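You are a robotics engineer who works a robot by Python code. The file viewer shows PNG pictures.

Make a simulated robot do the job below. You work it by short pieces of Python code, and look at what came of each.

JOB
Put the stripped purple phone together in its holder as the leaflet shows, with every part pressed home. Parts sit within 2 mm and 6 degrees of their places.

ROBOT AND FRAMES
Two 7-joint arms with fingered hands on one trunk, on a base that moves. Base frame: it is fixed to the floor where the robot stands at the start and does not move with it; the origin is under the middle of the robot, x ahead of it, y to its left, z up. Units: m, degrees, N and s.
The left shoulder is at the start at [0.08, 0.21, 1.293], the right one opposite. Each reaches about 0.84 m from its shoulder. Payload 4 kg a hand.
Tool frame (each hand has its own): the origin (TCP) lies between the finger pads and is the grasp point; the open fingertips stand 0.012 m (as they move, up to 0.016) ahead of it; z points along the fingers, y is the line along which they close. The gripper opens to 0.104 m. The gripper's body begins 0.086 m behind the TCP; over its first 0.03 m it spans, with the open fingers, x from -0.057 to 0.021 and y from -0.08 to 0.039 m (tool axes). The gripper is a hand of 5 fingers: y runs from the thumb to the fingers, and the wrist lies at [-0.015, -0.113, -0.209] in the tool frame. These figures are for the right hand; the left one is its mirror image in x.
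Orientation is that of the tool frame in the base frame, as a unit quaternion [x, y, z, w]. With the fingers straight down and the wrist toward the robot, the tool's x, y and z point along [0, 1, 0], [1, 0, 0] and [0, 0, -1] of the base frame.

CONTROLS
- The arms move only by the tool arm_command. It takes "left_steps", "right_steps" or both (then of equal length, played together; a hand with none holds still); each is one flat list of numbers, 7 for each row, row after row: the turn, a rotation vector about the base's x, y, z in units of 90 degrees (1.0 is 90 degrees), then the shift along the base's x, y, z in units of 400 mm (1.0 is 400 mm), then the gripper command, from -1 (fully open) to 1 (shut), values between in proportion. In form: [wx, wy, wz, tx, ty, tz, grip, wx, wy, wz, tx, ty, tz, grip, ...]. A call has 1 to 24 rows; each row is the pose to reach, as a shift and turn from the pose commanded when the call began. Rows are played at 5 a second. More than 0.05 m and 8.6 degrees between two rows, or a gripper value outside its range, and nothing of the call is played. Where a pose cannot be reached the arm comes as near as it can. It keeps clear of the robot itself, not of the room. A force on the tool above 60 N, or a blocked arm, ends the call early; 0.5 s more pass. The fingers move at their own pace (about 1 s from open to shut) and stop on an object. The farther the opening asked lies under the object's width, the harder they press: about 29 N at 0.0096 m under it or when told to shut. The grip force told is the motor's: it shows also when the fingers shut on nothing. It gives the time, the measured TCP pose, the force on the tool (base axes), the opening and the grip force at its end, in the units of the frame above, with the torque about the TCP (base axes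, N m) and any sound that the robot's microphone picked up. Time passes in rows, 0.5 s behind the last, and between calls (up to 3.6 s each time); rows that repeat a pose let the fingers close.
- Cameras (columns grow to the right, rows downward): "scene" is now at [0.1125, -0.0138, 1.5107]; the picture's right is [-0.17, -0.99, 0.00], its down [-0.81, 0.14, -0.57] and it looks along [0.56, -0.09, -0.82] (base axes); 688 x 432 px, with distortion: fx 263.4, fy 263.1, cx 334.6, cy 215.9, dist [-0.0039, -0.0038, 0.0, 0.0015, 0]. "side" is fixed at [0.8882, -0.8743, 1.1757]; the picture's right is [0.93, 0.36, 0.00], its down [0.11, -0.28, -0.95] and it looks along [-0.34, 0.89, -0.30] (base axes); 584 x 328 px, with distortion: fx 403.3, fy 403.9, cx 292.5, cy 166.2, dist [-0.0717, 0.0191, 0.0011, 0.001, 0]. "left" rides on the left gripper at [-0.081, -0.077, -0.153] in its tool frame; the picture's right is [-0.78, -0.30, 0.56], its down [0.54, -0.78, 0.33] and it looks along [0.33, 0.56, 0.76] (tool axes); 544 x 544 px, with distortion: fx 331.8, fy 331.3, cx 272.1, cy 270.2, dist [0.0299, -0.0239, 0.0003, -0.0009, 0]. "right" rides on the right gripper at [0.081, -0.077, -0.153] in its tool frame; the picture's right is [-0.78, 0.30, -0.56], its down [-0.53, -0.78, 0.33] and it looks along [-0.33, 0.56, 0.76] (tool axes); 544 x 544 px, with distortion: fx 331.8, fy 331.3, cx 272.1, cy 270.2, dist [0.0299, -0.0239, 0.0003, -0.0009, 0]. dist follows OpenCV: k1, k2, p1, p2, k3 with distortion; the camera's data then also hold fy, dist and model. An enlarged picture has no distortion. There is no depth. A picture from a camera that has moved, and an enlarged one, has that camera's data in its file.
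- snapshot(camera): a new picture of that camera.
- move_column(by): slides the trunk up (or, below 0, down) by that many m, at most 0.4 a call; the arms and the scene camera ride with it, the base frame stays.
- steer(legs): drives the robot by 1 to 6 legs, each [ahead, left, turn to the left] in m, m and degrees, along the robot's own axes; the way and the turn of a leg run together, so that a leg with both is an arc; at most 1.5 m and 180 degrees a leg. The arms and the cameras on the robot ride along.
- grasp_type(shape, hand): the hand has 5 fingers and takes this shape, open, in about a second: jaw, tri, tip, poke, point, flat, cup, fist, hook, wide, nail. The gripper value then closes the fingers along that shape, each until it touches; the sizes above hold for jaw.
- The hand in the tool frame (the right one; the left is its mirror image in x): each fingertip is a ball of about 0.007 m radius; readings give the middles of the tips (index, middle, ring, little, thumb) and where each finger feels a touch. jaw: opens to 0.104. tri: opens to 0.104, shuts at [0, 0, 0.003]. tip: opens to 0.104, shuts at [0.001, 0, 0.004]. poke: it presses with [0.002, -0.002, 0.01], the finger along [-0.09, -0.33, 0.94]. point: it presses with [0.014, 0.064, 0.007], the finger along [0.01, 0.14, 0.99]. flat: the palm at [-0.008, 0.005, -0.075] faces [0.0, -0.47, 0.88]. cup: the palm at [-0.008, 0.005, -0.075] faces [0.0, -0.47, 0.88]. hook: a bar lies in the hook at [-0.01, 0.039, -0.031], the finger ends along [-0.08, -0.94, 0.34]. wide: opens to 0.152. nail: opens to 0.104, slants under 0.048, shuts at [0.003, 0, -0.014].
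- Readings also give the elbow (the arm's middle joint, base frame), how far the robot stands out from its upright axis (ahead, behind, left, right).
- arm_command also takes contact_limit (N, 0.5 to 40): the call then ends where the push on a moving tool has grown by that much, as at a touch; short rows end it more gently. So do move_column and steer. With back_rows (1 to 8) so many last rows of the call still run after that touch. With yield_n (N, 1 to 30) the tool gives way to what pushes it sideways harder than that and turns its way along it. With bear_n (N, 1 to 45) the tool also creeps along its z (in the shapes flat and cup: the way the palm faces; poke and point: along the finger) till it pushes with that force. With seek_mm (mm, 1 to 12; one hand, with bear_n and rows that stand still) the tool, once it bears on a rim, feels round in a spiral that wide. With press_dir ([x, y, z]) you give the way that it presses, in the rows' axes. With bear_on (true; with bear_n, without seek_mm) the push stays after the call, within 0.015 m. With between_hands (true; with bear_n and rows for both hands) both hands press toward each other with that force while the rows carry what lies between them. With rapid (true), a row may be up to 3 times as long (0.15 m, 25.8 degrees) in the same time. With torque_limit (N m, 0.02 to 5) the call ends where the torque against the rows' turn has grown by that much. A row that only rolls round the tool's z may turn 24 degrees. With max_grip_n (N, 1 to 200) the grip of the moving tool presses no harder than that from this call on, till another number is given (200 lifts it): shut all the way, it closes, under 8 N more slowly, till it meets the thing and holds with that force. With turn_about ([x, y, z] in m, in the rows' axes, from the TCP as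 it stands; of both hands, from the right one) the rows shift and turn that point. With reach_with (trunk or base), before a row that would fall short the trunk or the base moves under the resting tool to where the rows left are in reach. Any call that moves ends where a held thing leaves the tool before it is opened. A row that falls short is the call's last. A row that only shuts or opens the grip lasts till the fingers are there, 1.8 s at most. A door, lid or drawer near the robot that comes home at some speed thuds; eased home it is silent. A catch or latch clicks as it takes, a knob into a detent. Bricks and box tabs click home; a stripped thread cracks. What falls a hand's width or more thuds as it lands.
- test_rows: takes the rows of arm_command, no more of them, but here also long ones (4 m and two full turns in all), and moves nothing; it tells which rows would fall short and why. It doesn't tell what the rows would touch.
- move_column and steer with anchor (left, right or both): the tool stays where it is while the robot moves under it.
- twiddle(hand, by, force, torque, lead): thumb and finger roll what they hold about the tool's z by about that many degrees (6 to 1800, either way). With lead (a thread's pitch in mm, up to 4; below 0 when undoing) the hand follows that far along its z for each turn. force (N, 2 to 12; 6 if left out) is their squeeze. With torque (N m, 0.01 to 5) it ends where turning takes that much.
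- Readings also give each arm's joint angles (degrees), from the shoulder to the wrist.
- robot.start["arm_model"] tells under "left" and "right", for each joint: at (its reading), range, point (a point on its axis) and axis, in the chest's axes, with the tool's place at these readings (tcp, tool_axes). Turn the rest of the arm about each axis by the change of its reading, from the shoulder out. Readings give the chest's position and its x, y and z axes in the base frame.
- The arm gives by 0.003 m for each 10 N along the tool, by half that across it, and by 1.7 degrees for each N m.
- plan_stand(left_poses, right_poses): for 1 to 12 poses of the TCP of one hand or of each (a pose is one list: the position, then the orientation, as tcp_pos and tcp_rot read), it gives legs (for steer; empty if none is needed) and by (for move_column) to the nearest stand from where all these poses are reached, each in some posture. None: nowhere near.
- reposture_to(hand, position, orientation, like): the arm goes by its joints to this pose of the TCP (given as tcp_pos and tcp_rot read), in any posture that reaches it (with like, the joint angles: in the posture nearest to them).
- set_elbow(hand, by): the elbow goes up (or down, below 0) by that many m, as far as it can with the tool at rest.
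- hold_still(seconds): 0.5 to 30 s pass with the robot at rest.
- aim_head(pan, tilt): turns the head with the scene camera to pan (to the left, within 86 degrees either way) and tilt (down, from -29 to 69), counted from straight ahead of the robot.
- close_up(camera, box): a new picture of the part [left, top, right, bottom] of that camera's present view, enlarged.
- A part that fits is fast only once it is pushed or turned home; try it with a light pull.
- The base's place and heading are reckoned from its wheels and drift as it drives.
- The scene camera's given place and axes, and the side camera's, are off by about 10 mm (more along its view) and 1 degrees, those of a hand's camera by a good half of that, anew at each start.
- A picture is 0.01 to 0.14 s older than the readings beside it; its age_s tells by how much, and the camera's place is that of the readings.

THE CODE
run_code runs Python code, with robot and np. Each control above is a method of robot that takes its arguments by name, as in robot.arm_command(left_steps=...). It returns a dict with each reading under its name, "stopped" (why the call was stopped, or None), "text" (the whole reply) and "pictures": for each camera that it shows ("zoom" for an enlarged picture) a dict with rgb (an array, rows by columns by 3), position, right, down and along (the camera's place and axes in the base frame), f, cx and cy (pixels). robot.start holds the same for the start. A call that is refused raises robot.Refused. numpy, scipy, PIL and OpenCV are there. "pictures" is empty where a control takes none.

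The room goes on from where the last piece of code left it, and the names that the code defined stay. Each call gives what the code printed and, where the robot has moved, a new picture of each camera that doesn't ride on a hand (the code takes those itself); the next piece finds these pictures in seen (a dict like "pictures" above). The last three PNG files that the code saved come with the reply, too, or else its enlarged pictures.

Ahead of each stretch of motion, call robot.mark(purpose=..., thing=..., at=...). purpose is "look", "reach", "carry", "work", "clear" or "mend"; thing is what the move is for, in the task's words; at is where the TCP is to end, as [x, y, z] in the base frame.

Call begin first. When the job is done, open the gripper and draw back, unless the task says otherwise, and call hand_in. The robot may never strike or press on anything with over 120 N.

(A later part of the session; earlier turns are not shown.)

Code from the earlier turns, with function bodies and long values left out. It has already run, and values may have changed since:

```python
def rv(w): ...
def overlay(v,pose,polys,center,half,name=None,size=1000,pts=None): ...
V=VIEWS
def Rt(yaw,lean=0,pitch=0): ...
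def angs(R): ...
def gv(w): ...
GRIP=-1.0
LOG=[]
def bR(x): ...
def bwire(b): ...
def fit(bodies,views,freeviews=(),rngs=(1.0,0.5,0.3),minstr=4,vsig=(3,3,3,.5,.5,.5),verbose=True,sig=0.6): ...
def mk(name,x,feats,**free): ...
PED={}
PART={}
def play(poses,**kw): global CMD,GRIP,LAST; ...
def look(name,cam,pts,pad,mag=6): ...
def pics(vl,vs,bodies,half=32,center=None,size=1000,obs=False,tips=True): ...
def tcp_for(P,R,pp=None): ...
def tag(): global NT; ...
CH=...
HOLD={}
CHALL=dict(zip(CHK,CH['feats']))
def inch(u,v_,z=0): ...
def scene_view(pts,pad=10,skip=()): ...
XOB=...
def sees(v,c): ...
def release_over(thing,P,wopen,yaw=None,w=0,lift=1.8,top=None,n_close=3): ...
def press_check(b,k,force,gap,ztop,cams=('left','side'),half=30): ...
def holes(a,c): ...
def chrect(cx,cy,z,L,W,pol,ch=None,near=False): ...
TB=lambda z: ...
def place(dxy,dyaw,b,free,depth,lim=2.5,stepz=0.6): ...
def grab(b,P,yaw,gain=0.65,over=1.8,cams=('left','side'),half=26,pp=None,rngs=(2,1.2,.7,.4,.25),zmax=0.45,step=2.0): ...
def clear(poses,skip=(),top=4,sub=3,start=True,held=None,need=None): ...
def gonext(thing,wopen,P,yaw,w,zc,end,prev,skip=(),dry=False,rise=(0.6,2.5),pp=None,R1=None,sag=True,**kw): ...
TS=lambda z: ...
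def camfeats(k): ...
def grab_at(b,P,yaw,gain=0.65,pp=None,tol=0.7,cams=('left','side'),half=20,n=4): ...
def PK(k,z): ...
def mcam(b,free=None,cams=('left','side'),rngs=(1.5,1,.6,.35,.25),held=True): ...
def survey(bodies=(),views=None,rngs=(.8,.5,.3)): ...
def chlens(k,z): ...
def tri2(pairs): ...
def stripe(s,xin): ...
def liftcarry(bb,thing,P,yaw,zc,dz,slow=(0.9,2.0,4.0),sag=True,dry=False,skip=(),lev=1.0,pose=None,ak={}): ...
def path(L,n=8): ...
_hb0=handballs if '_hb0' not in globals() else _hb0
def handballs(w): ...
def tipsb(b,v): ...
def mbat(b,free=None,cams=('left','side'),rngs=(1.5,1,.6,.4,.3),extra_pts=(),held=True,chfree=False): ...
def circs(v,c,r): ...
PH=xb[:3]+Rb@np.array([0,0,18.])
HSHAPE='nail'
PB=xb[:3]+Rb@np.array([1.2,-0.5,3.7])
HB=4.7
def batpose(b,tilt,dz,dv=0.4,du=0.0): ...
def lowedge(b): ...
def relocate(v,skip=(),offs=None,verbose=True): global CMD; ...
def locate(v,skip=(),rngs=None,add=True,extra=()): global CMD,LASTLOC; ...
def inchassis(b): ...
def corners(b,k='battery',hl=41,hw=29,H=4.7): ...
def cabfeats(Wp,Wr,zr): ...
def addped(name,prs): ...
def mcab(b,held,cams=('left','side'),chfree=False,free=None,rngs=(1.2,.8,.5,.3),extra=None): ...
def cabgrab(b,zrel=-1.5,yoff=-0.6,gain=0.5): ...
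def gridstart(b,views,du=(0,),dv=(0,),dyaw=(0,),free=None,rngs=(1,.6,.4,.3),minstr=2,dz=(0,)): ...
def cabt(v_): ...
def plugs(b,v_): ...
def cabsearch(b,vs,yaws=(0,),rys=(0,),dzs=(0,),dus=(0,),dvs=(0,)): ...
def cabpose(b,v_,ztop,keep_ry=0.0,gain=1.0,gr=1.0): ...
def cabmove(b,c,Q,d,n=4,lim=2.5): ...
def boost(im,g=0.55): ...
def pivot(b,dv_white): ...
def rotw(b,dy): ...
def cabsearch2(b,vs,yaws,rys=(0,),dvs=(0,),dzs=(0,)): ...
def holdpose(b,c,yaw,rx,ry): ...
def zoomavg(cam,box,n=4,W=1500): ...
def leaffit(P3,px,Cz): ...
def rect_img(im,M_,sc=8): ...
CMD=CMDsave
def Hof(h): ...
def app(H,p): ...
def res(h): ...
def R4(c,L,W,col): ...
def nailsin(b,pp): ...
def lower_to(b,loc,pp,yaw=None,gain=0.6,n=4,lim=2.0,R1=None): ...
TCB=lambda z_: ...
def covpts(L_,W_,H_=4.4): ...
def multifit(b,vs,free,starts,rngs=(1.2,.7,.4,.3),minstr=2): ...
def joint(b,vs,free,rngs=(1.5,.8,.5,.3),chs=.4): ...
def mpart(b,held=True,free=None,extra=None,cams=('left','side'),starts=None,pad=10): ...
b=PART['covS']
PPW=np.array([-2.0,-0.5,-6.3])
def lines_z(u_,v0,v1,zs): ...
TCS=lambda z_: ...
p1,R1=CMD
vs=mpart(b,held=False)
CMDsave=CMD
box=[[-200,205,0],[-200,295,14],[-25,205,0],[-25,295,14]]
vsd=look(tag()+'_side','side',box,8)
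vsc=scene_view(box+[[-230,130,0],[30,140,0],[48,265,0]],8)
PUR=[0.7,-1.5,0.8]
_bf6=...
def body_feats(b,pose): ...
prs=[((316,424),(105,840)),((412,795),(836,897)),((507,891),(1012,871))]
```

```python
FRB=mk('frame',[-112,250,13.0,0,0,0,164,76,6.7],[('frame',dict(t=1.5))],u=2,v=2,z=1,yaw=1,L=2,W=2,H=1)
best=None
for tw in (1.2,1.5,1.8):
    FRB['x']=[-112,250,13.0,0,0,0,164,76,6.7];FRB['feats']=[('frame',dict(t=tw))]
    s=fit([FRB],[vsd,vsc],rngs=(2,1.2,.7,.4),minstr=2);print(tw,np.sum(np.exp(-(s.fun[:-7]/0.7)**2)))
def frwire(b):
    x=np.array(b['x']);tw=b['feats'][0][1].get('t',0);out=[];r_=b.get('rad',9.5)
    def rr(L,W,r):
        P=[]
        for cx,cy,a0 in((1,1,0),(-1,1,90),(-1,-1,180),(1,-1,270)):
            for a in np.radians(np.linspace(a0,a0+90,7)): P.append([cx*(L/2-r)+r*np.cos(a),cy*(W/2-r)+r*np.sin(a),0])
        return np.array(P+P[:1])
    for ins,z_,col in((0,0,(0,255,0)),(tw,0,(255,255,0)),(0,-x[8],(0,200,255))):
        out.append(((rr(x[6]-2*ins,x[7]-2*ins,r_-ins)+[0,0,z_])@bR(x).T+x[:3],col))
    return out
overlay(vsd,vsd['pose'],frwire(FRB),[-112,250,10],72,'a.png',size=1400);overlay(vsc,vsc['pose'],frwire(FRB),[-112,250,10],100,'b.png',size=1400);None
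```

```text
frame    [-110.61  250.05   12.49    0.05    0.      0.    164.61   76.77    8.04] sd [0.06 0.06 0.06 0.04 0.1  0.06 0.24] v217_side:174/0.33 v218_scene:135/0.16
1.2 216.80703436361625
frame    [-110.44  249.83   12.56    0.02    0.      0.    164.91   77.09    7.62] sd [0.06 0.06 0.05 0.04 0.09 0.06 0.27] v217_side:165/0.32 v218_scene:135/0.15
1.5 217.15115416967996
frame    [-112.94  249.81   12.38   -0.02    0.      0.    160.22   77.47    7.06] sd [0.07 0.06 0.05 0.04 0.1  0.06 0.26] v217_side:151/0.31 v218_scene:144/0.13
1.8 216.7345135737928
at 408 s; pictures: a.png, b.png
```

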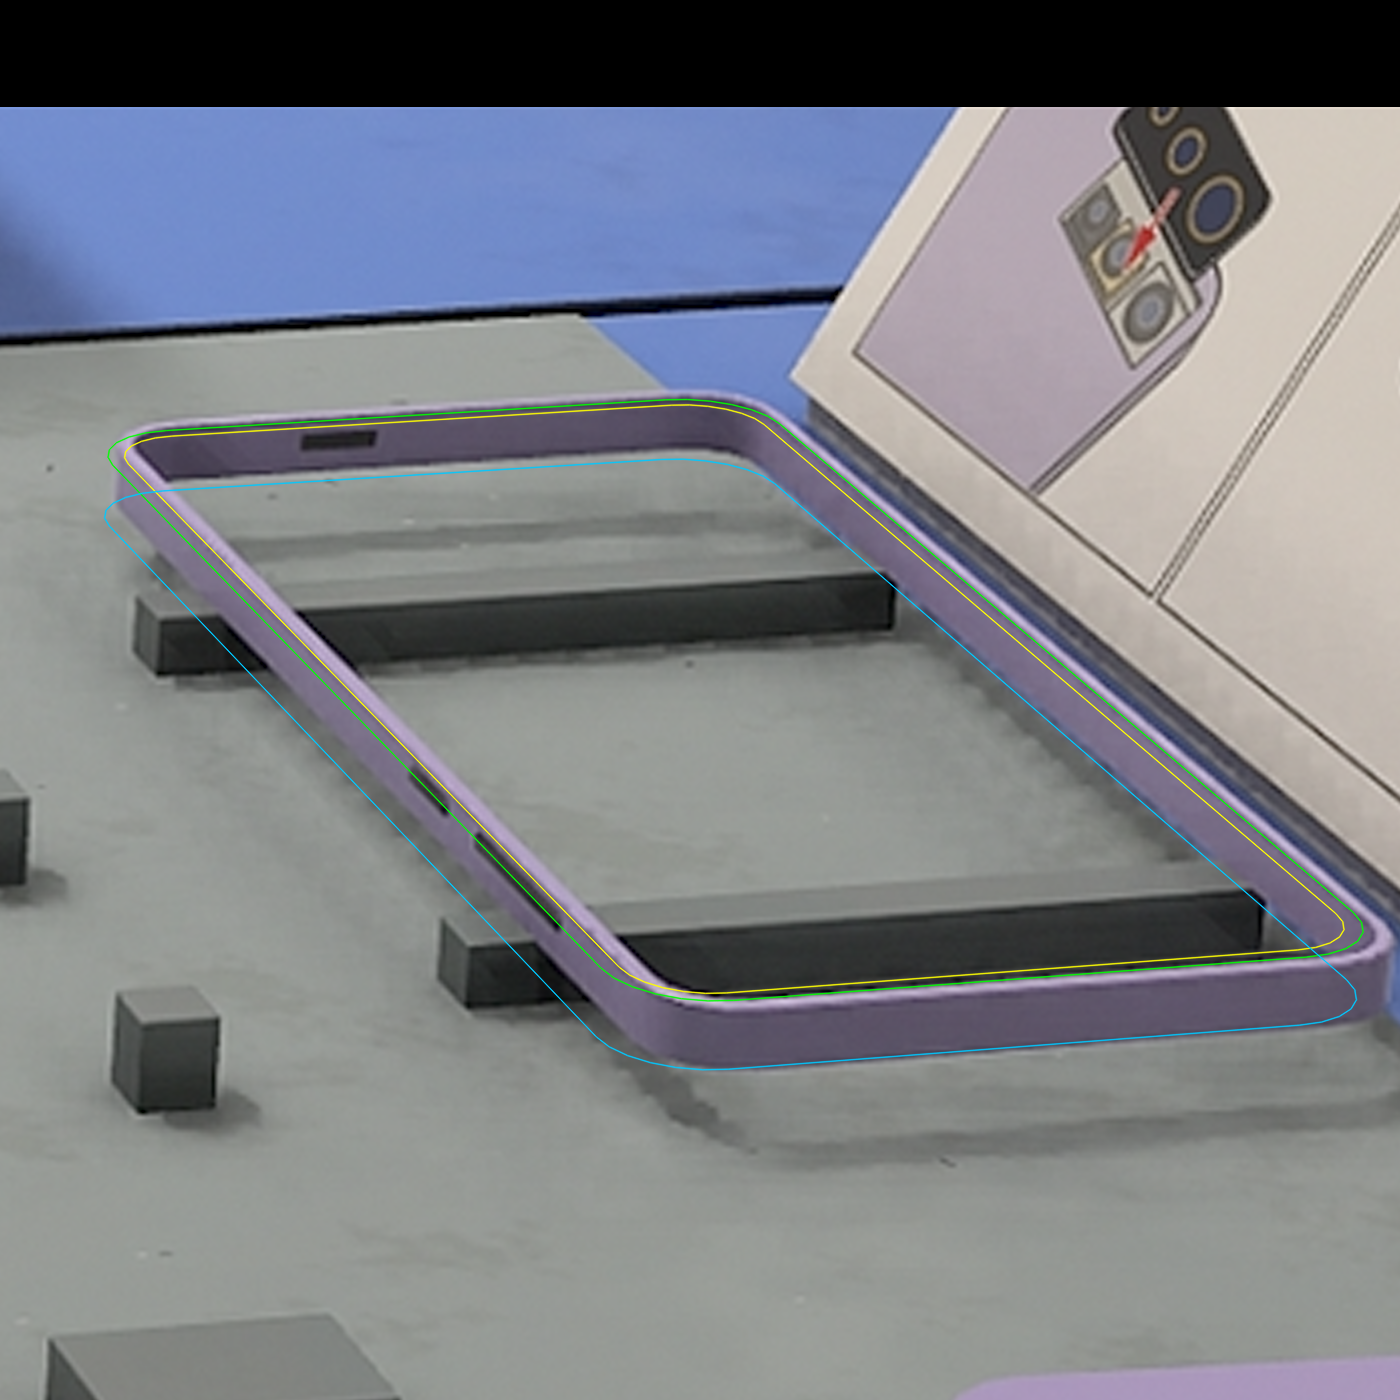

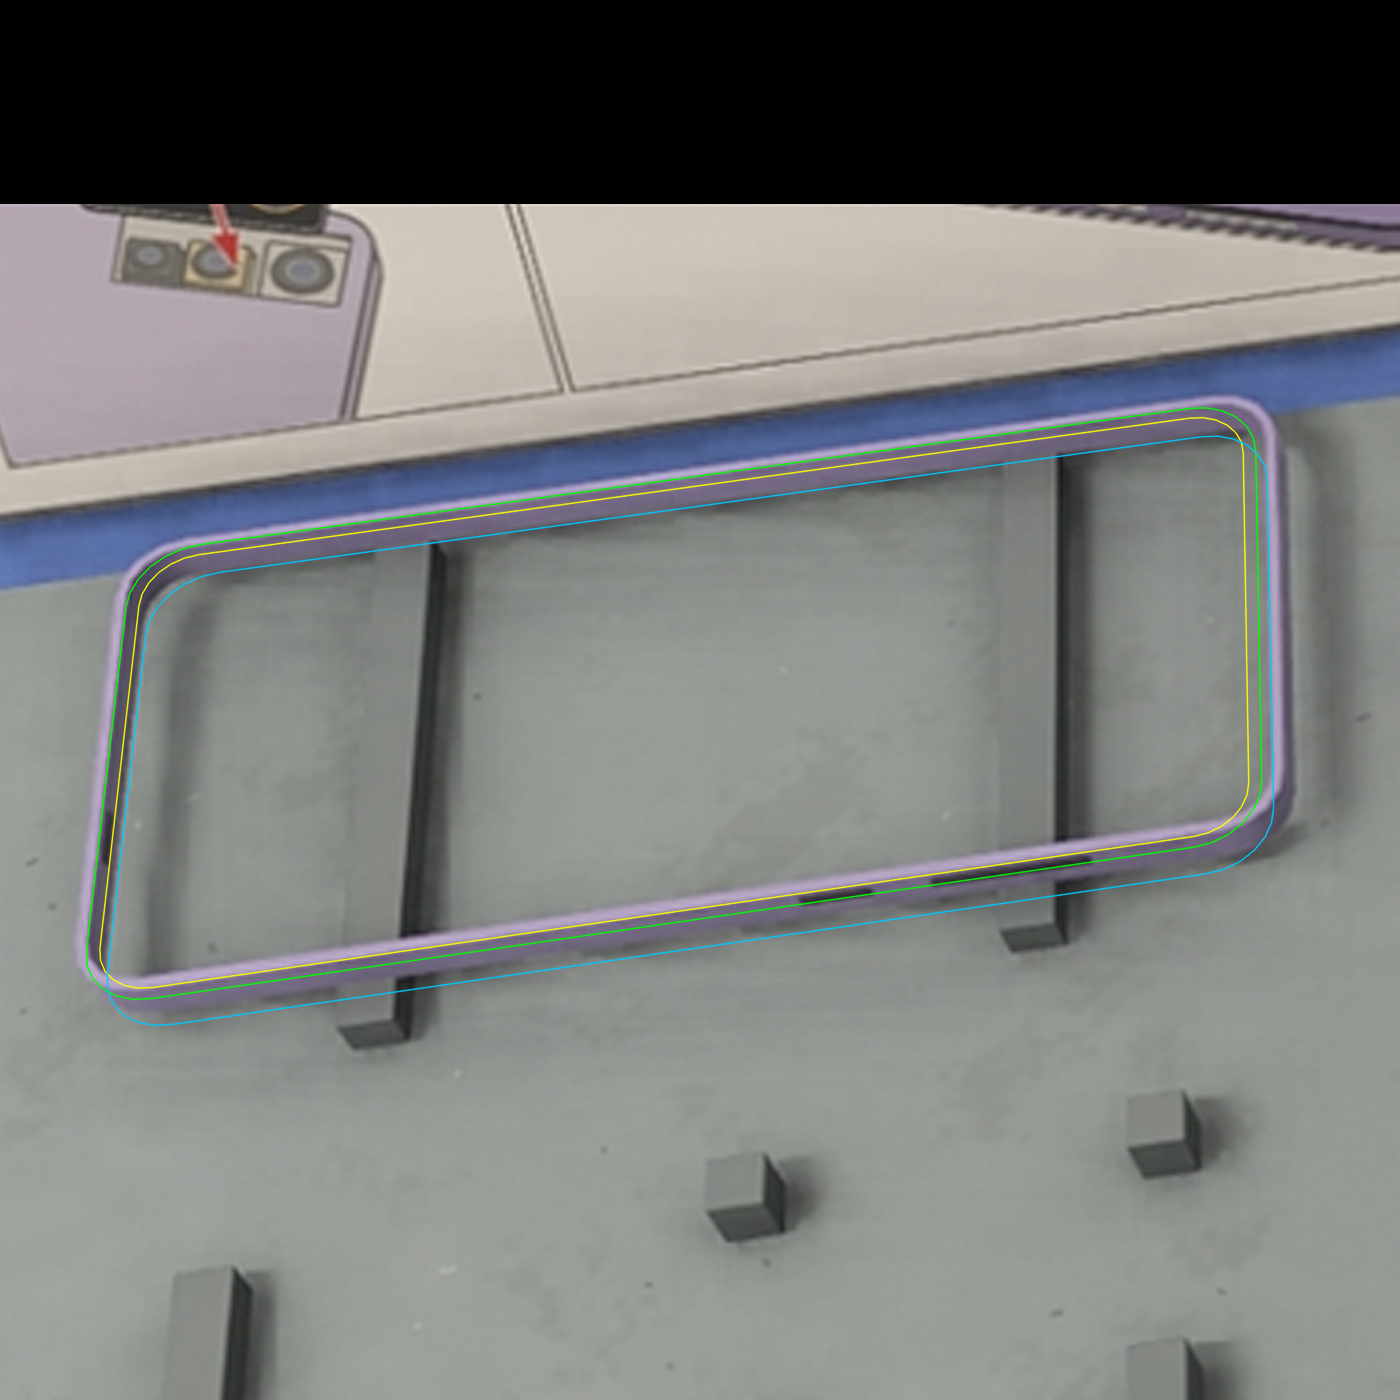

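```python
_bf7=body_feats
def body_feats(b,pose):
    out=_bf6(dict(b,feats=[f for f in b['feats'] if f[0] not in('frame','slab')]),pose)
    own=[f for f in b['feats'] if f[0] in('frame','slab')]
    if own: out=out+[(A,B,T,-N,pol,ch) for A,B,T,N,pol,ch in _bf7(dict(b,feats=own),pose)]
    return out
for tw in (1.2,1.5,1.8):
    FRB['x']=[-112,250,13.3,0,0,0,164,76,6.7];FRB['feats']=[('frame',dict(t=tw))]
    s=fit([FRB],[vsd,vsc],rngs=(2,1.2,.7,.4),minstr=2);print(tw,np.sum(np.exp(-(s.fun[:-7]/0.7)**2)))
FRB['x']=[-112,250,13.3,0,0,0,164,76,6.7];FRB['feats']=[('frame',dict(t=1.5))];fit([FRB],[vsd,vsc],rngs=(2,1.2,.7,.4),minstr=2)
overlay(vsd,vsd['pose'],frwire(FRB),[-112,250,10],72,'a.png',size=1400);overlay(vsc,vsc['pose'],frwire(FRB),[-112,250,10],100,'b.png',size=1400);None
```

```text
frame    [-112.31  251.21   13.05    0.09    0.      0.    164.03   76.38    7.02] sd [0.05 0.04 0.04 0.03 0.07 0.05 0.04] v217_side:322/0.58 v218_scene:344/0.54
1.2 336.4947094576612
frame    [-112.23  251.3    13.05    0.08    0.      0.    164.52   76.77    6.91] sd [0.05 0.04 0.04 0.03 0.07 0.04 0.04] v217_side:370/0.41 v218_scene:353/0.35
1.5 416.98226666249695
frame    [-112.11  251.32   13.05    0.07    0.      0.    165.04   77.17    6.74] sd [0.05 0.04 0.04 0.02 0.07 0.04 0.03] v217_side:369/0.23 v218_scene:364/0.18
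1.8 549.4631036333908
frame    [-112.23  251.3    13.05    0.08    0.      0.    164.52   76.77    6.91] sd [0.05 0.04 0.04 0.03 0.07 0.04 0.04] v217_side:370/0.41 v218_scene:353/0.35
at 408 s; pictures: a.png, b.png
```

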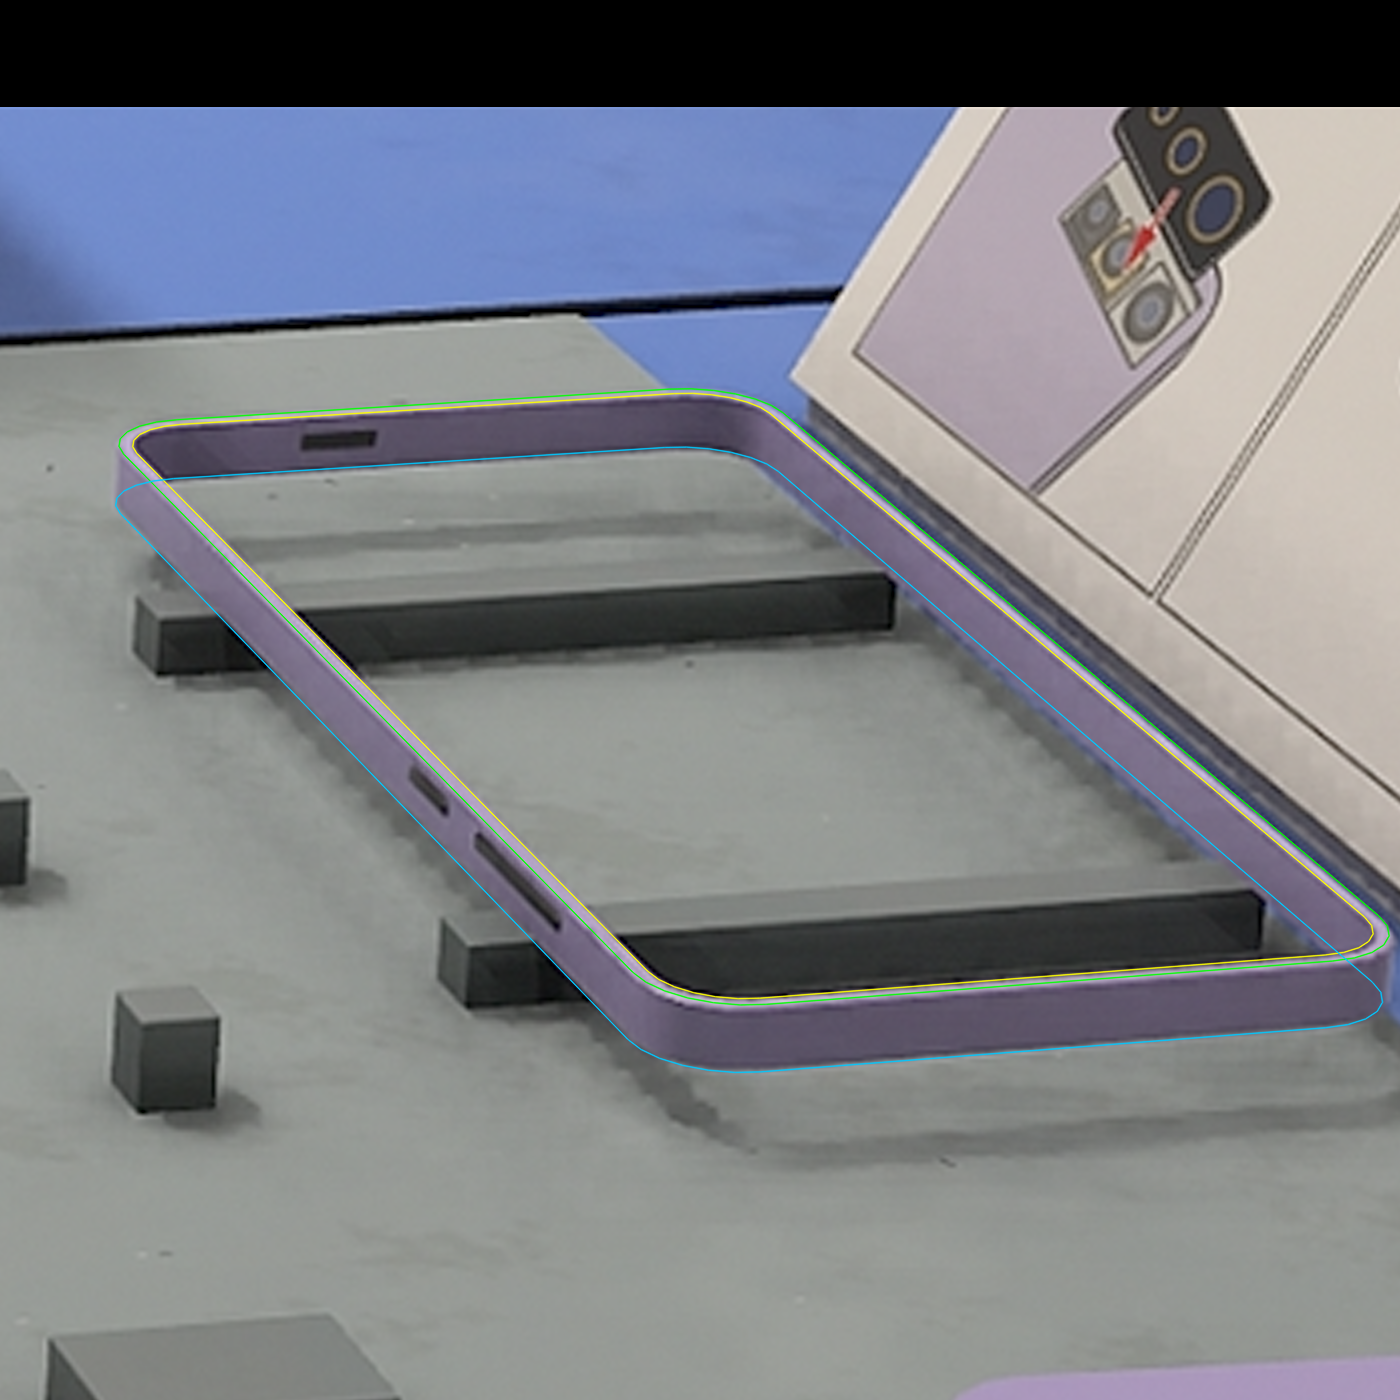

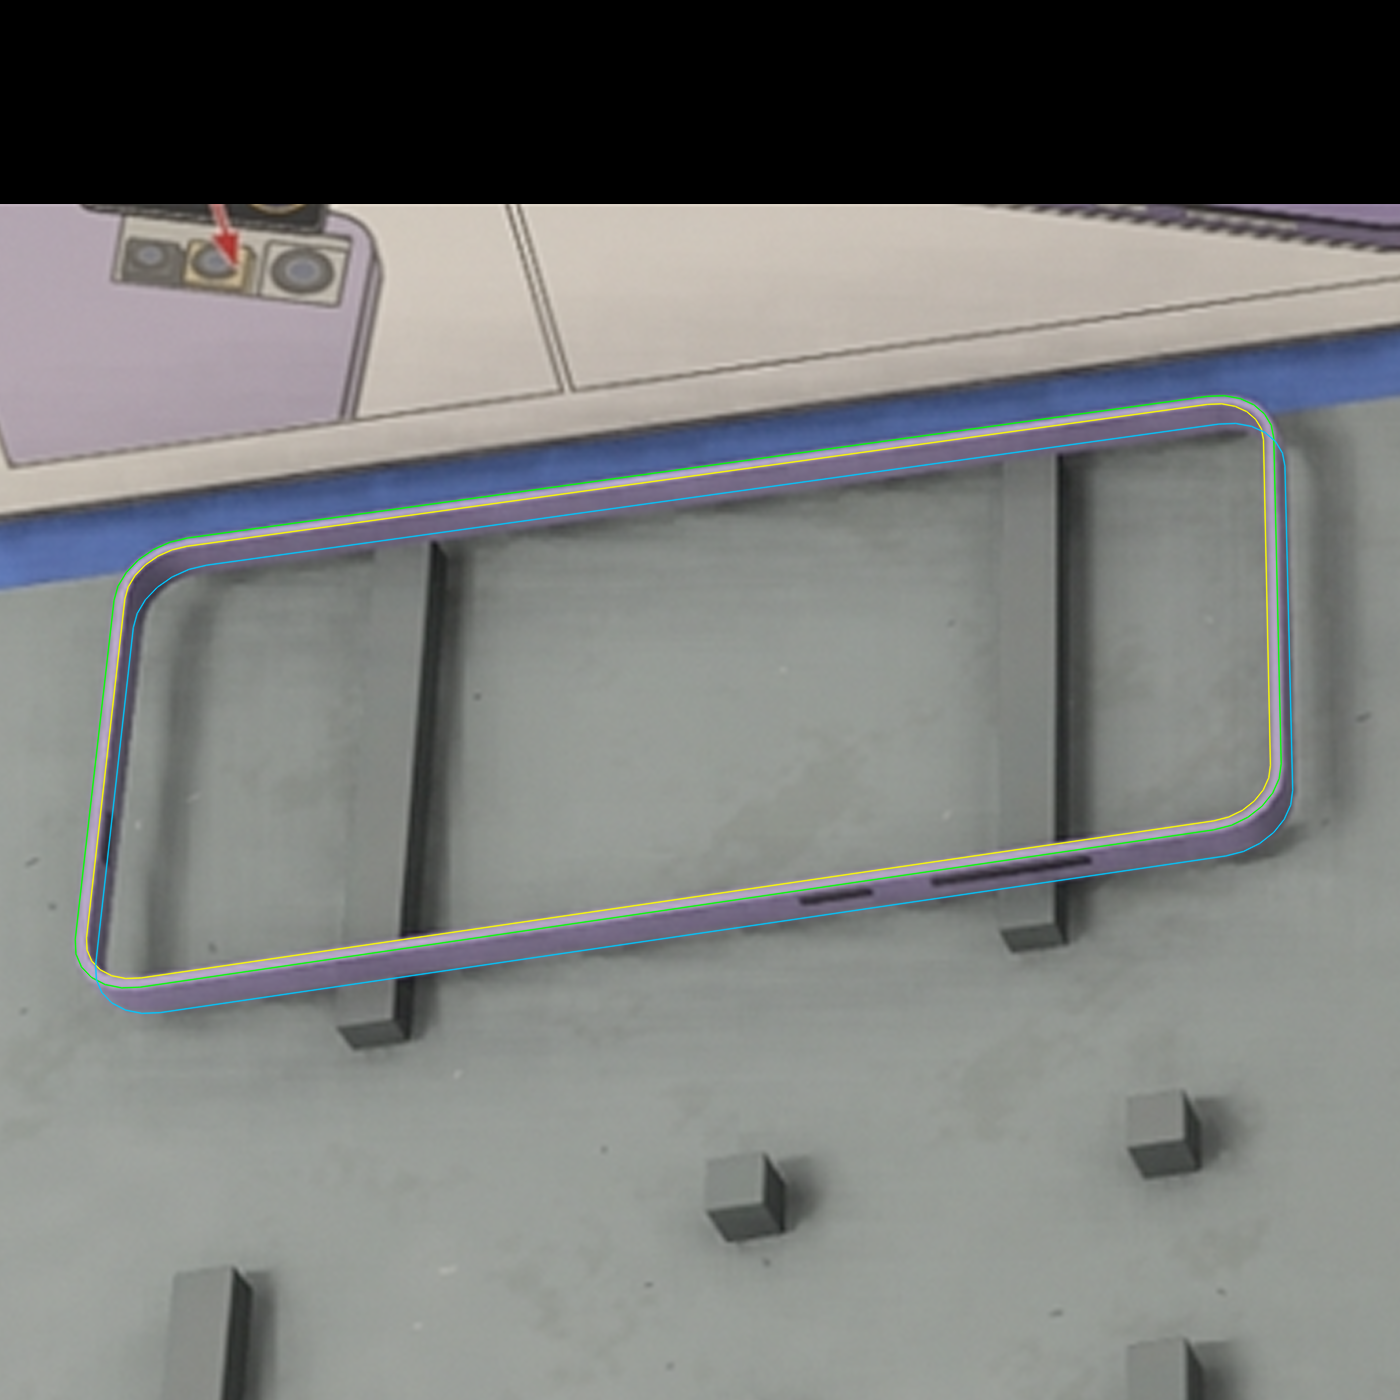

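```python
for tw in (1.8,2.0,2.2):
    FRB['x']=[-112,251.3,13.05,0,0,0,165,77,6.7];FRB['feats']=[('frame',dict(t=tw))]
    s=fit([FRB],[vsd,vsc],rngs=(1,.7,.4),minstr=2);print(tw,np.sum(np.exp(-(s.fun[:-7]/0.7)**2)))
print({k:np.round(h_['x'],2).tolist() for k,h_ in HOLD.items()});print(CH['x'],CHALL['rim'])
v4=V['v204_left'];cx=[0.64,0.2]
def ring(L,W,z_,r,c=(0,0)):
    P=[]
    for sx,sy,a0 in((1,1,0),(-1,1,90),(-1,-1,180),(1,-1,270)):
        for a in np.radians(np.linspace(a0,a0+90,9)): P.append([sx*(L/2-r)+r*np.cos(a),sy*(W/2-r)+r*np.sin(a),z_])
    P=np.array(P+P[:1]);return P@rv([0,0,-0.15]).T+[c[0],c[1],0]
overlay(v4,v4['pose'],[(ring(160.6,72.6,21.85,7.3,cx),(0,255,0)),(ring(165,77,20.0,9.5,cx),(255,255,0)),(ring(165,77,17.9,9.5,cx),(0,200,255))],[68,-22,20],27,'a.png',size=1300)
overlay(v4,v4['pose'],[],[68,-22,20],27,'b.png',size=1300);None
```

```text
frame    [-112.11  251.32   13.05    0.07    0.      0.    165.05   77.17    6.74] sd [0.05 0.04 0.04 0.02 0.07 0.04 0.03] v217_side:369/0.23 v218_scene:364/0.18
1.8 549.4796484036931
frame    [-112.07  251.33   13.04    0.06    0.      0.    165.34   77.4     6.64] sd [0.05 0.04 0.04 0.02 0.07 0.03 0.03] v217_side:368/0.16 v218_scene:364/0.11
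2.0 619.0609088799165
frame    [-112.05  251.35   13.03    0.06    0.      0.    165.64   77.61    6.55] sd [0.05 0.04 0.04 0.02 0.07 0.03 0.03] v217_side:366/0.14 v218_scene:364/0.09
2.2 623.9449495690673
{'c1': [-50.0, 43.0, 22.33, 0.0, 0.0, 0.0, 17.85, 7.8, 4.2], 'c2': [50.0, 43.0, 22.33, 0.0, 0.0, 0.0, 17.85, 7.8, 4.2], 'c3': [-50.0, -43.0, 22.33, 0.0, 0.0, 0.0, 17.85, 7.8, 4.2], 'c4': [50.0, -43.0, 22.33, 0.0, 0.0, 0.0, 17.85, 7.8, 4.2], 'c5': [-86.9, 0.0, 22.33, 0.0, 0.0, 0.0, 7.8, 23.85, 4.2], 'c6': [86.9, 0.0, 22.33, 0.0, 0.0, 0.0, 7.8, 23.85, 4.2], 'plate': [-0.02, 0.03, 17.89, 0.0, 0.0, 0.0, 198.95, 107.08, 0.0]}
[0.7166810934675873, 0.2898631661861754, 21.85, -0.06197804558005309, 0, 0, 160.6, 72.6, 0.0] ('rect', {'L': 160.6299290752837, 'W': 72.6570748986368, 'c': [-4.938499998478447e-10, 3.8671294973347115e-10, 0], 'pol': 1, 'mar': 9, 'step': 1.5})
at 408 s; pictures: a.png, b.png
```

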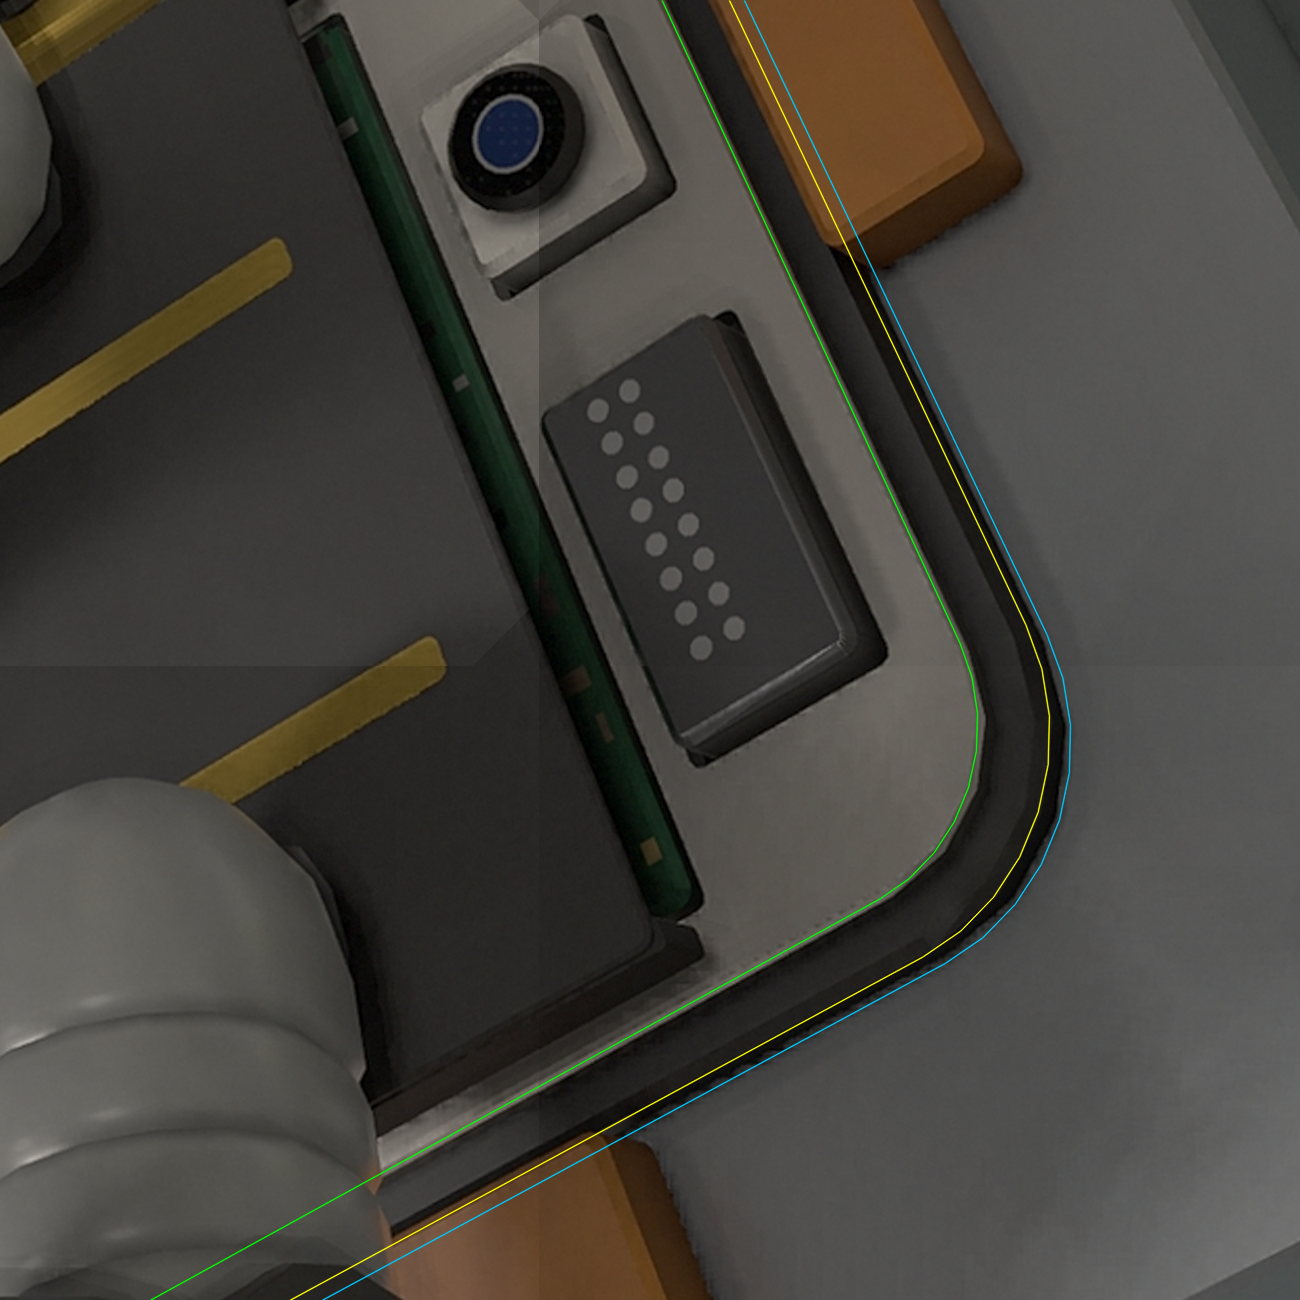

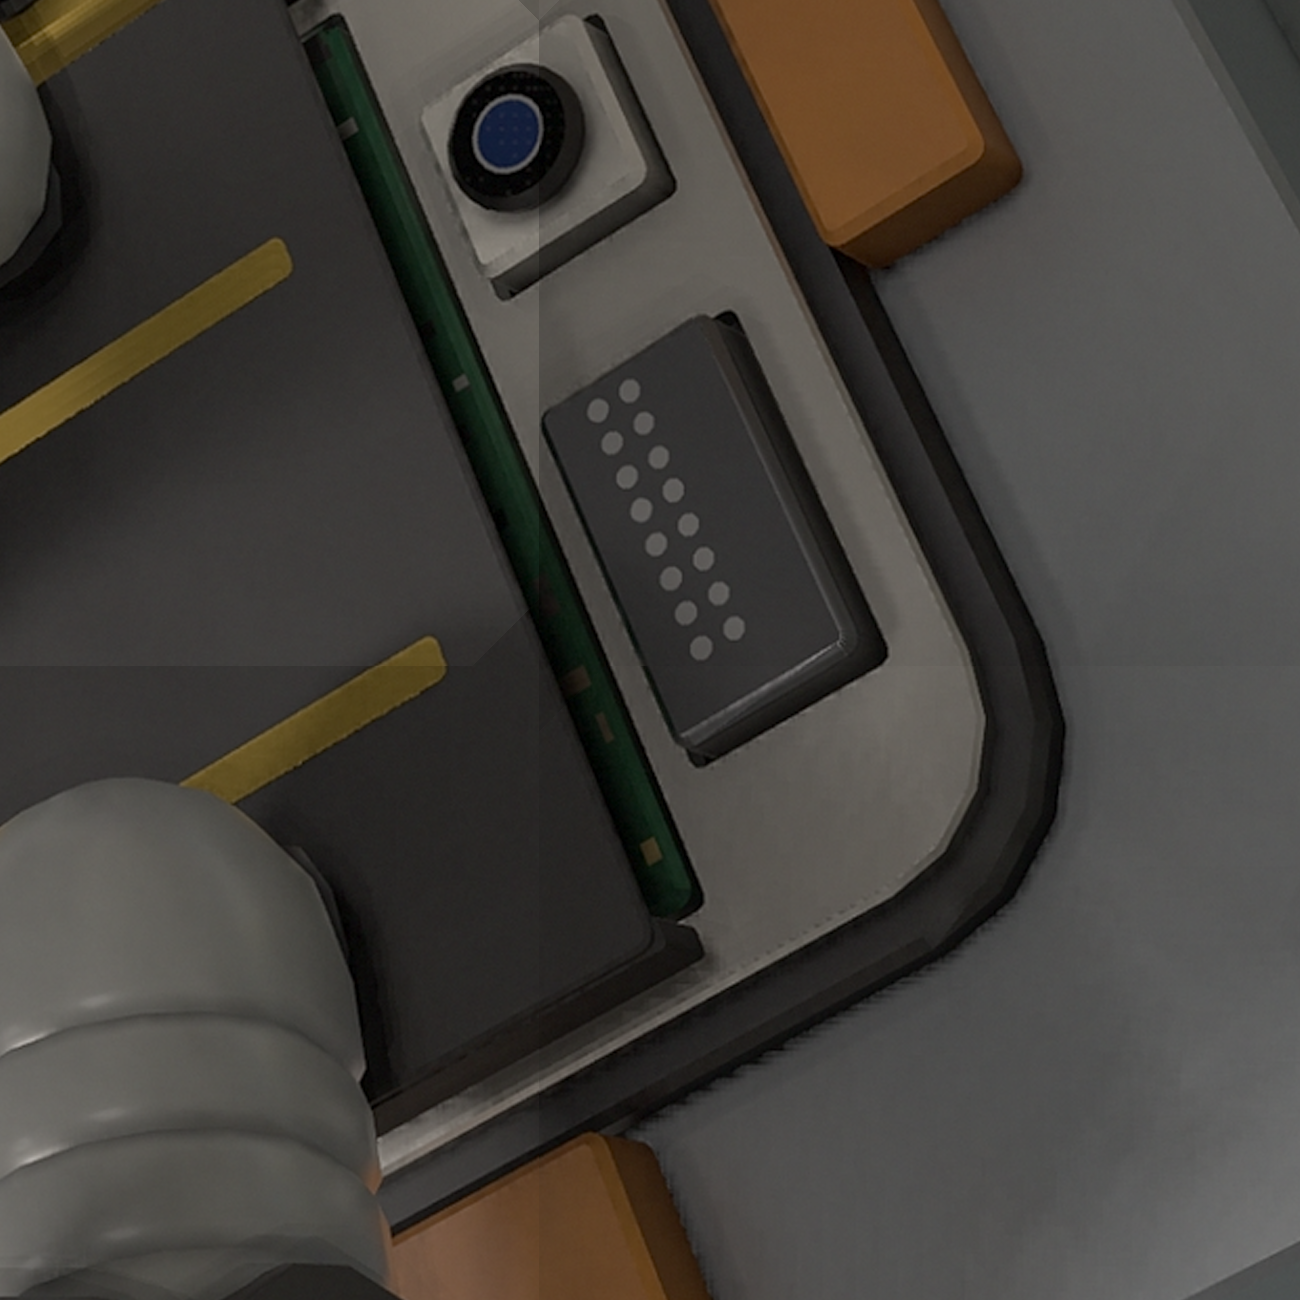

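```python
for pose_,r_,kw_ in LOG:
    w=r_['left_gripper_width']*1000
    if w>50 and len(pose_)>2:
        ft=np.array(r_['left_fingertips'])*1000
        tl=[l for l in r_['text'].split('\n') if l.startswith('left_touch')]
        print('t%.0f %s w %.1f cmd %.1f gf %.1f'%(r_['time'],r_.get('left_shape'),w,(1-pose_[2])*52,r_['left_gripper_force']),ft[0],ft[4],np.round(angs(pose_[1]),0),tl[0][11:] if tl else '',{k:v for k,v in kw_.items()})
print(PB,PH,HB if 'HB' in globals() else None)
```

```text
t264 nail w 88.6 cmd 100.0 gf 0.0 [ 0.3 53.8  3. ] [  1.2 -53.2   2.2] [ 7. -9. -1.]  {}
t267 tri w 94.8 cmd 93.0 gf 0.0 [-8.2 47.1  6.1] [ -0.4 -53.3   3. ] [ 8. -8. -1.]  [[-0.0084, 0.04, 0.0055], -, -, -, -] {'contact_limit': 2.5}
t270 tri w 82.7 cmd 0.0 gf 8.4 [-7.2 48.8  6.1] [ -1.  -46.3   3.5] [ 8. -8. -1.]  [-, [0.0089, 0.0399, 0.0064], -, -, [-0.002, -0.0396, 0.006]] {'max_grip_n': 8}
t271 tri w 71.5 cmd 0.0 gf 8.3 [-8.1 49.8  5. ] [ -0.6 -36.    4. ] [ 7. -9. -1.]  [-, [0.0052, 0.0386, 0.012], -, -, [-0.004, -0.0407, 0.0118]] {}
t277 tri w 97.2 cmd 104.0 gf 0.0 [-7.3 54.3  4. ] [ -0.7 -60.3   0.9] [  8. -15.  -1.]  {'contact_limit': 3}
t292 tri w 89.2 cmd 0.0 gf 0.2 [-9.4 55.2  4.1] [  0.1 -50.8   2.3] [  8. -15.  -1.]  [-, [0.0127, 0.0491, 0.0112], -, -, -] {'max_grip_n': 8}
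t295 tri w 80.8 cmd 0.0 gf 7.2 [-8.9 46.8  5.4] [ -0.4 -43.4   3.5] [  8. -15.  -1.]  [-, [0.0052, 0.0438, 0.0113], -, -, [-0.0008, -0.0376, 0.004]] {}
t297 tri w 103.1 cmd 104.0 gf 0.0 [-8.3 58.3  3.3] [ -1.3 -58.7   2.5] [ 8. -9. -1.]  {}
t300 nail w 93.6 cmd 100.0 gf 0.2 [-0.8 54.9  3.5] [ -1.2 -57.5   2.5] [ 8. -9. -1.]  {'contact_limit': 2.5}
t302 nail w 82.1 cmd 0.0 gf 10.0 [ 0.  48.4  4. ] [  0.  -44.3   2.3] [ 8. -9. -1.]  [[-0.0014, 0.0431, 0.0033], -, -, -, [0.0003, -0.0383, 0.0029]] {'max_grip_n': 10}
t303 nail w 81.7 cmd 0.0 gf 10.0 [-0.8 47.5  5.3] [  0.  -44.3   2.3] [ 8. -9. -1.]  [[-0.0004, 0.0431, 0.0038], -, -, -, [-0.0004, -0.0393, 0.0027]] {}
t307 nail w 81.7 cmd 0.0 gf 9.8 [-0.8 47.5  5.3] [  0.  -44.3   2.3] [ 90. -19.   1.]  [[-0.0009, 0.0426, 0.0044], -, -, -, [-0.0004, -0.039, 0.0027]] {}
t309 nail w 81.6 cmd 0.0 gf 3.5 [ 0.2 48.6  5.3] [  0.1 -45.2   2.8] [ 90. -19.   1.]  [[0.0004, 0.0428, 0.0042], -, -, -, [-0.0005, -0.0384, 0.0029]] {'max_grip_n': 3.5, 'contact_limit': 3}
t310 nail w 81.6 cmd 0.0 gf 3.7 [ 0.2 48.6  5.3] [  0.1 -45.2   2.8] [ 90. -19.   1.]  [[-0.0002, 0.043, 0.0035], -, -, -, [0.0, -0.0387, 0.0031]] {'contact_limit': 2}
t311 nail w 81.6 cmd 0.0 gf 3.6 [ 0.2 48.6  5.3] [ -1.5 -44.7   3. ] [ 90. -19.   1.]  [[0.0, 0.0435, 0.004], -, -, -, [-0.0009, -0.0393, 0.0028]] {'contact_limit': 2}
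t312 nail w 88.7 cmd 88.0 gf 0.0 [ 0.1 50.2  4.9] [ -0.1 -52.9   2.9] [ 90. -19.   1.]  {}
t316 nail w 68.9 cmd 68.0 gf 0.0 [ 0.  40.5  0.8] [ -1.6 -42.1   2. ] [-0.  0. -0.]  {}
t318 nail w 68.2 cmd 68.0 gf 0.1 [ 0.  40.5  0.8] [ -2.8 -41.7   0.4] [ 0.  0. -0.]  {'contact_limit': 2.5}
t320 nail w 67.2 cmd 68.0 gf 0.1 [ 0.  40.5  0.8] [ -1.4 -41.4   0.4] [ 0.  0. -0.]  [-, -, -, -, [-0.0008, -0.0377, 0.0066]] {'contact_limit': 2.5}
[153.0686  35.8394  13.1502] [151.4783  36.3204  27.293 ] 4.7
at 408 s; pictures: none, as the robot has not moved
```

```python
FRB['x']=[-112,251.3,13.05,0,0,0,165,77,6.7];FRB['feats']=[('frame',dict(t=1.95))];FRB['free']=dict(u=1,v=1,z=.5,yaw=1);fit([FRB],[vsd,vsc],rngs=(1,.7,.4),minstr=2)
overlay(vsd,vsd['pose'],[],[-112,250,10],68,size=1400);overlay(vsc,vsc['pose'],[],[-112,250,10],100,size=1400)
LP=[]
for a,c in [((864,331),(10,467)),((1050,476),(340,421)),((1178,589),(563,392)),((1187,597),(575,390)),((1122,183),(150,257)),((1174,290),(301,273))]:
    X,e=tri2([(vsd,a),(vsc,c)]);print(np.round(X,1),np.round(e,1));LP.append(X)
LP=np.array(LP);k=np.polyfit(LP[:,2],LP[:,1],1);print('v=%.2f+%.3f z'%(k[1],k[0]),np.degrees(np.arctan(k[0])))
for nm_,u_ in(('barL',-157),('barR',-67)):
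    p_=mk(nm_,[u_,247.7,6.3,0,0,0,7.9,83.5,6.3],[('rect',dict(c=np.zeros(3),L=7.9,W=66,pol=0,sides='r',mar=0,step=2)),('rect',dict(c=np.array([0,-39.75,0]),L=7.9,W=4,pol=0,sides='b',mar=.6,step=.8))],u=1,v=1,z=1)
    fit([p_],[vsd,vsc],rngs=(.8,.5,.3),minstr=2);p_['free']={};PED[nm_]=p_;XOB.pop(nm_,None)
lf=[(np.array([[-200,k[1]+k[0]*z_,z_],[-20,k[1]+k[0]*z_,z_]]),(255,0,0)) for z_ in(5,10,15)]
overlay(vsd,vsd['pose'],lf+bwire(PED['barL'])+bwire(PED['barR']),[-112,250,10],68,'a.png',size=1200);None
```

```text
frame    [-112.13  251.29   13.05    0.07    0.      0.    165.     77.      6.7 ] sd [0.05 0.04 0.04 0.03] v217_side:398/0.27 v218_scene:363/0.24
[-213.7  310.7    8.8] [0.1 0.1]
[-166.4  310.8    9.3] [0.3 0.3]
[-134.4  310.4    9. ] [0.1 0.1]
[-132.8  310.7    8.8] [0.1 0.1]
[-185.2  325.2   34.3] [0.2 0.2]
[-165.5  322.5   29.4] [0.1 0.1]
v=305.42+0.580 z 30.098679860143385
barL     [-157.08  247.87    6.28    0.      0.      0.      7.9    83.5     6.3 ] sd [0.07 0.1  0.07] v217_side:40/0.07 v218_scene:41/0.04
barR     [-67.09 247.82   6.33   0.     0.     0.     7.9   83.5    6.3 ] sd [0.06 0.1  0.06] v217_side:40/0.09 v218_scene:42/0.08
at 408 s; pictures: a.png
```

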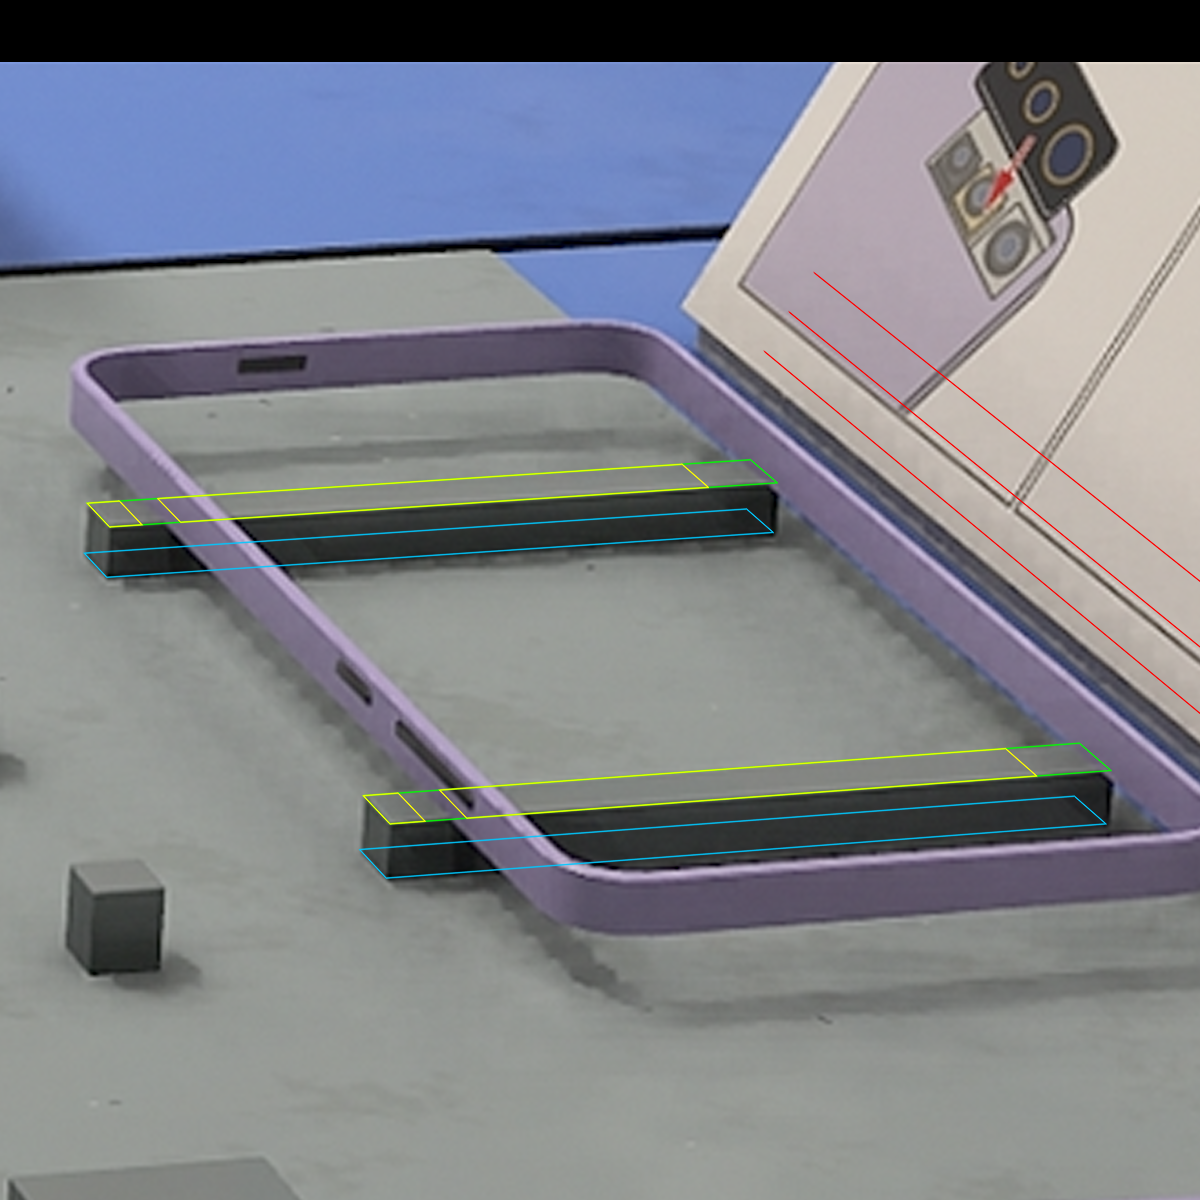

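```python
def handballs(w):
    if HSHAPE=='nail' and w<=48: return _hb0(w)
    h=min(w,104)/2;S_=[]
    def seg(n,a,b,r0,r1,k=7):
        for s in np.linspace(0,1,k): S_.append((n,np.array(a,float)*(1-s)+np.array(b)*s,r0*(1-s)+r1*s))
    e=min(1,(w-48)/17);zt=-14+16.5*e;zi=-13.5+18*e
    seg('thumb',(-1,-h-8,zt),(-1,-h-8-20*(1-e)-7*e,zt-2-18*e),8+1.3*e,8);seg('idx',(-1,h+6.3,zi),(-1,h+6.3+16*(1-e)+7*e,zi-5-12*e),7+.6*e,7)
    seg('thumb2',(-1,-h-8-20*(1-e)-7*e,zt-2-18*e),(0,-62,-60),8,10);seg('idx2',(-1,h+6.3+16*(1-e)+7*e,zi-5-12*e),(0,64,-40),7,8)
    for x_ in (12,28,44): seg('curl',(x_,-5,-50),(x_,48,-52),8,8,5)
    for x_ in (-15,15,50): seg('body',(x_,-75,-100),(x_,35,-100),12,12,6)
    return [s[0] for s in S_],np.array([s[1] for s in S_]),np.array([s[2] for s in S_])
for k in [k for k in XOB if k.startswith('leaf')]: XOB.pop(k)
for z_ in list(range(0,40,3))+list(range(40,200,10)): XOB['leaf%d'%z_]=(-15,305.4+0.58*z_+50,0,420,100,z_-1,z_+(3 if z_<40 else 10))
XOB['frameN']=(-112.1,213.8,0,165,2,6.3,13.1);XOB['frameF']=(-112.1,288.8,0,165,2,6.3,13.1);XOB['frameL']=(-193.6,251.3,0,2,77,6.3,13.1);XOB['frameR']=(-30.6,251.3,0,2,77,6.3,13.1)
b=FRB;PART['frame']=b;b['gone']=True;CMD=CMDsave
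PPF=np.array([-0.5,0,2.3]);PG=np.array(b['x'][:3])
ps_=gonext('purple frame',12,PG+[0,0,15],0,85,zc=50,end=PG,prev='small black cover',pp=PPF,rise=(2.5,),dn=0.65,b=0.85,gs=(.2,.75),dry=True)
clear([(tcp_for(PG,Rt(0),PPF),Rt(0),gv(85))],start=False,top=6)
```

```text
clear: leaf15 8.5(idx@12.0), leaf12 8.8(idx@12.0), frameF 8.8(idx@12.0), leaf18 8.9(idx@12.0), leaf21 9.5(idx@12.0)  n=13
every row is in reach
left fingertips at the last pose, as now bent (base frame): [[0.742, 0.074, 0.842], [0.722, 0.075, 0.876], [0.71, 0.086, 0.884], [0.703, 0.095, 0.891], [0.719, 0.06, 0.844]]
  clear: leaf3 1.0(idx@0.0), leaf6 1.4(idx@0.0), leaf0 1.9(idx@0.0), leaf9 2.0(idx@0.0), leaf12 2.5(idx@0.0), frameF 2.7(idx@0.0)  n=1
at 408 s; pictures: scene, side
```

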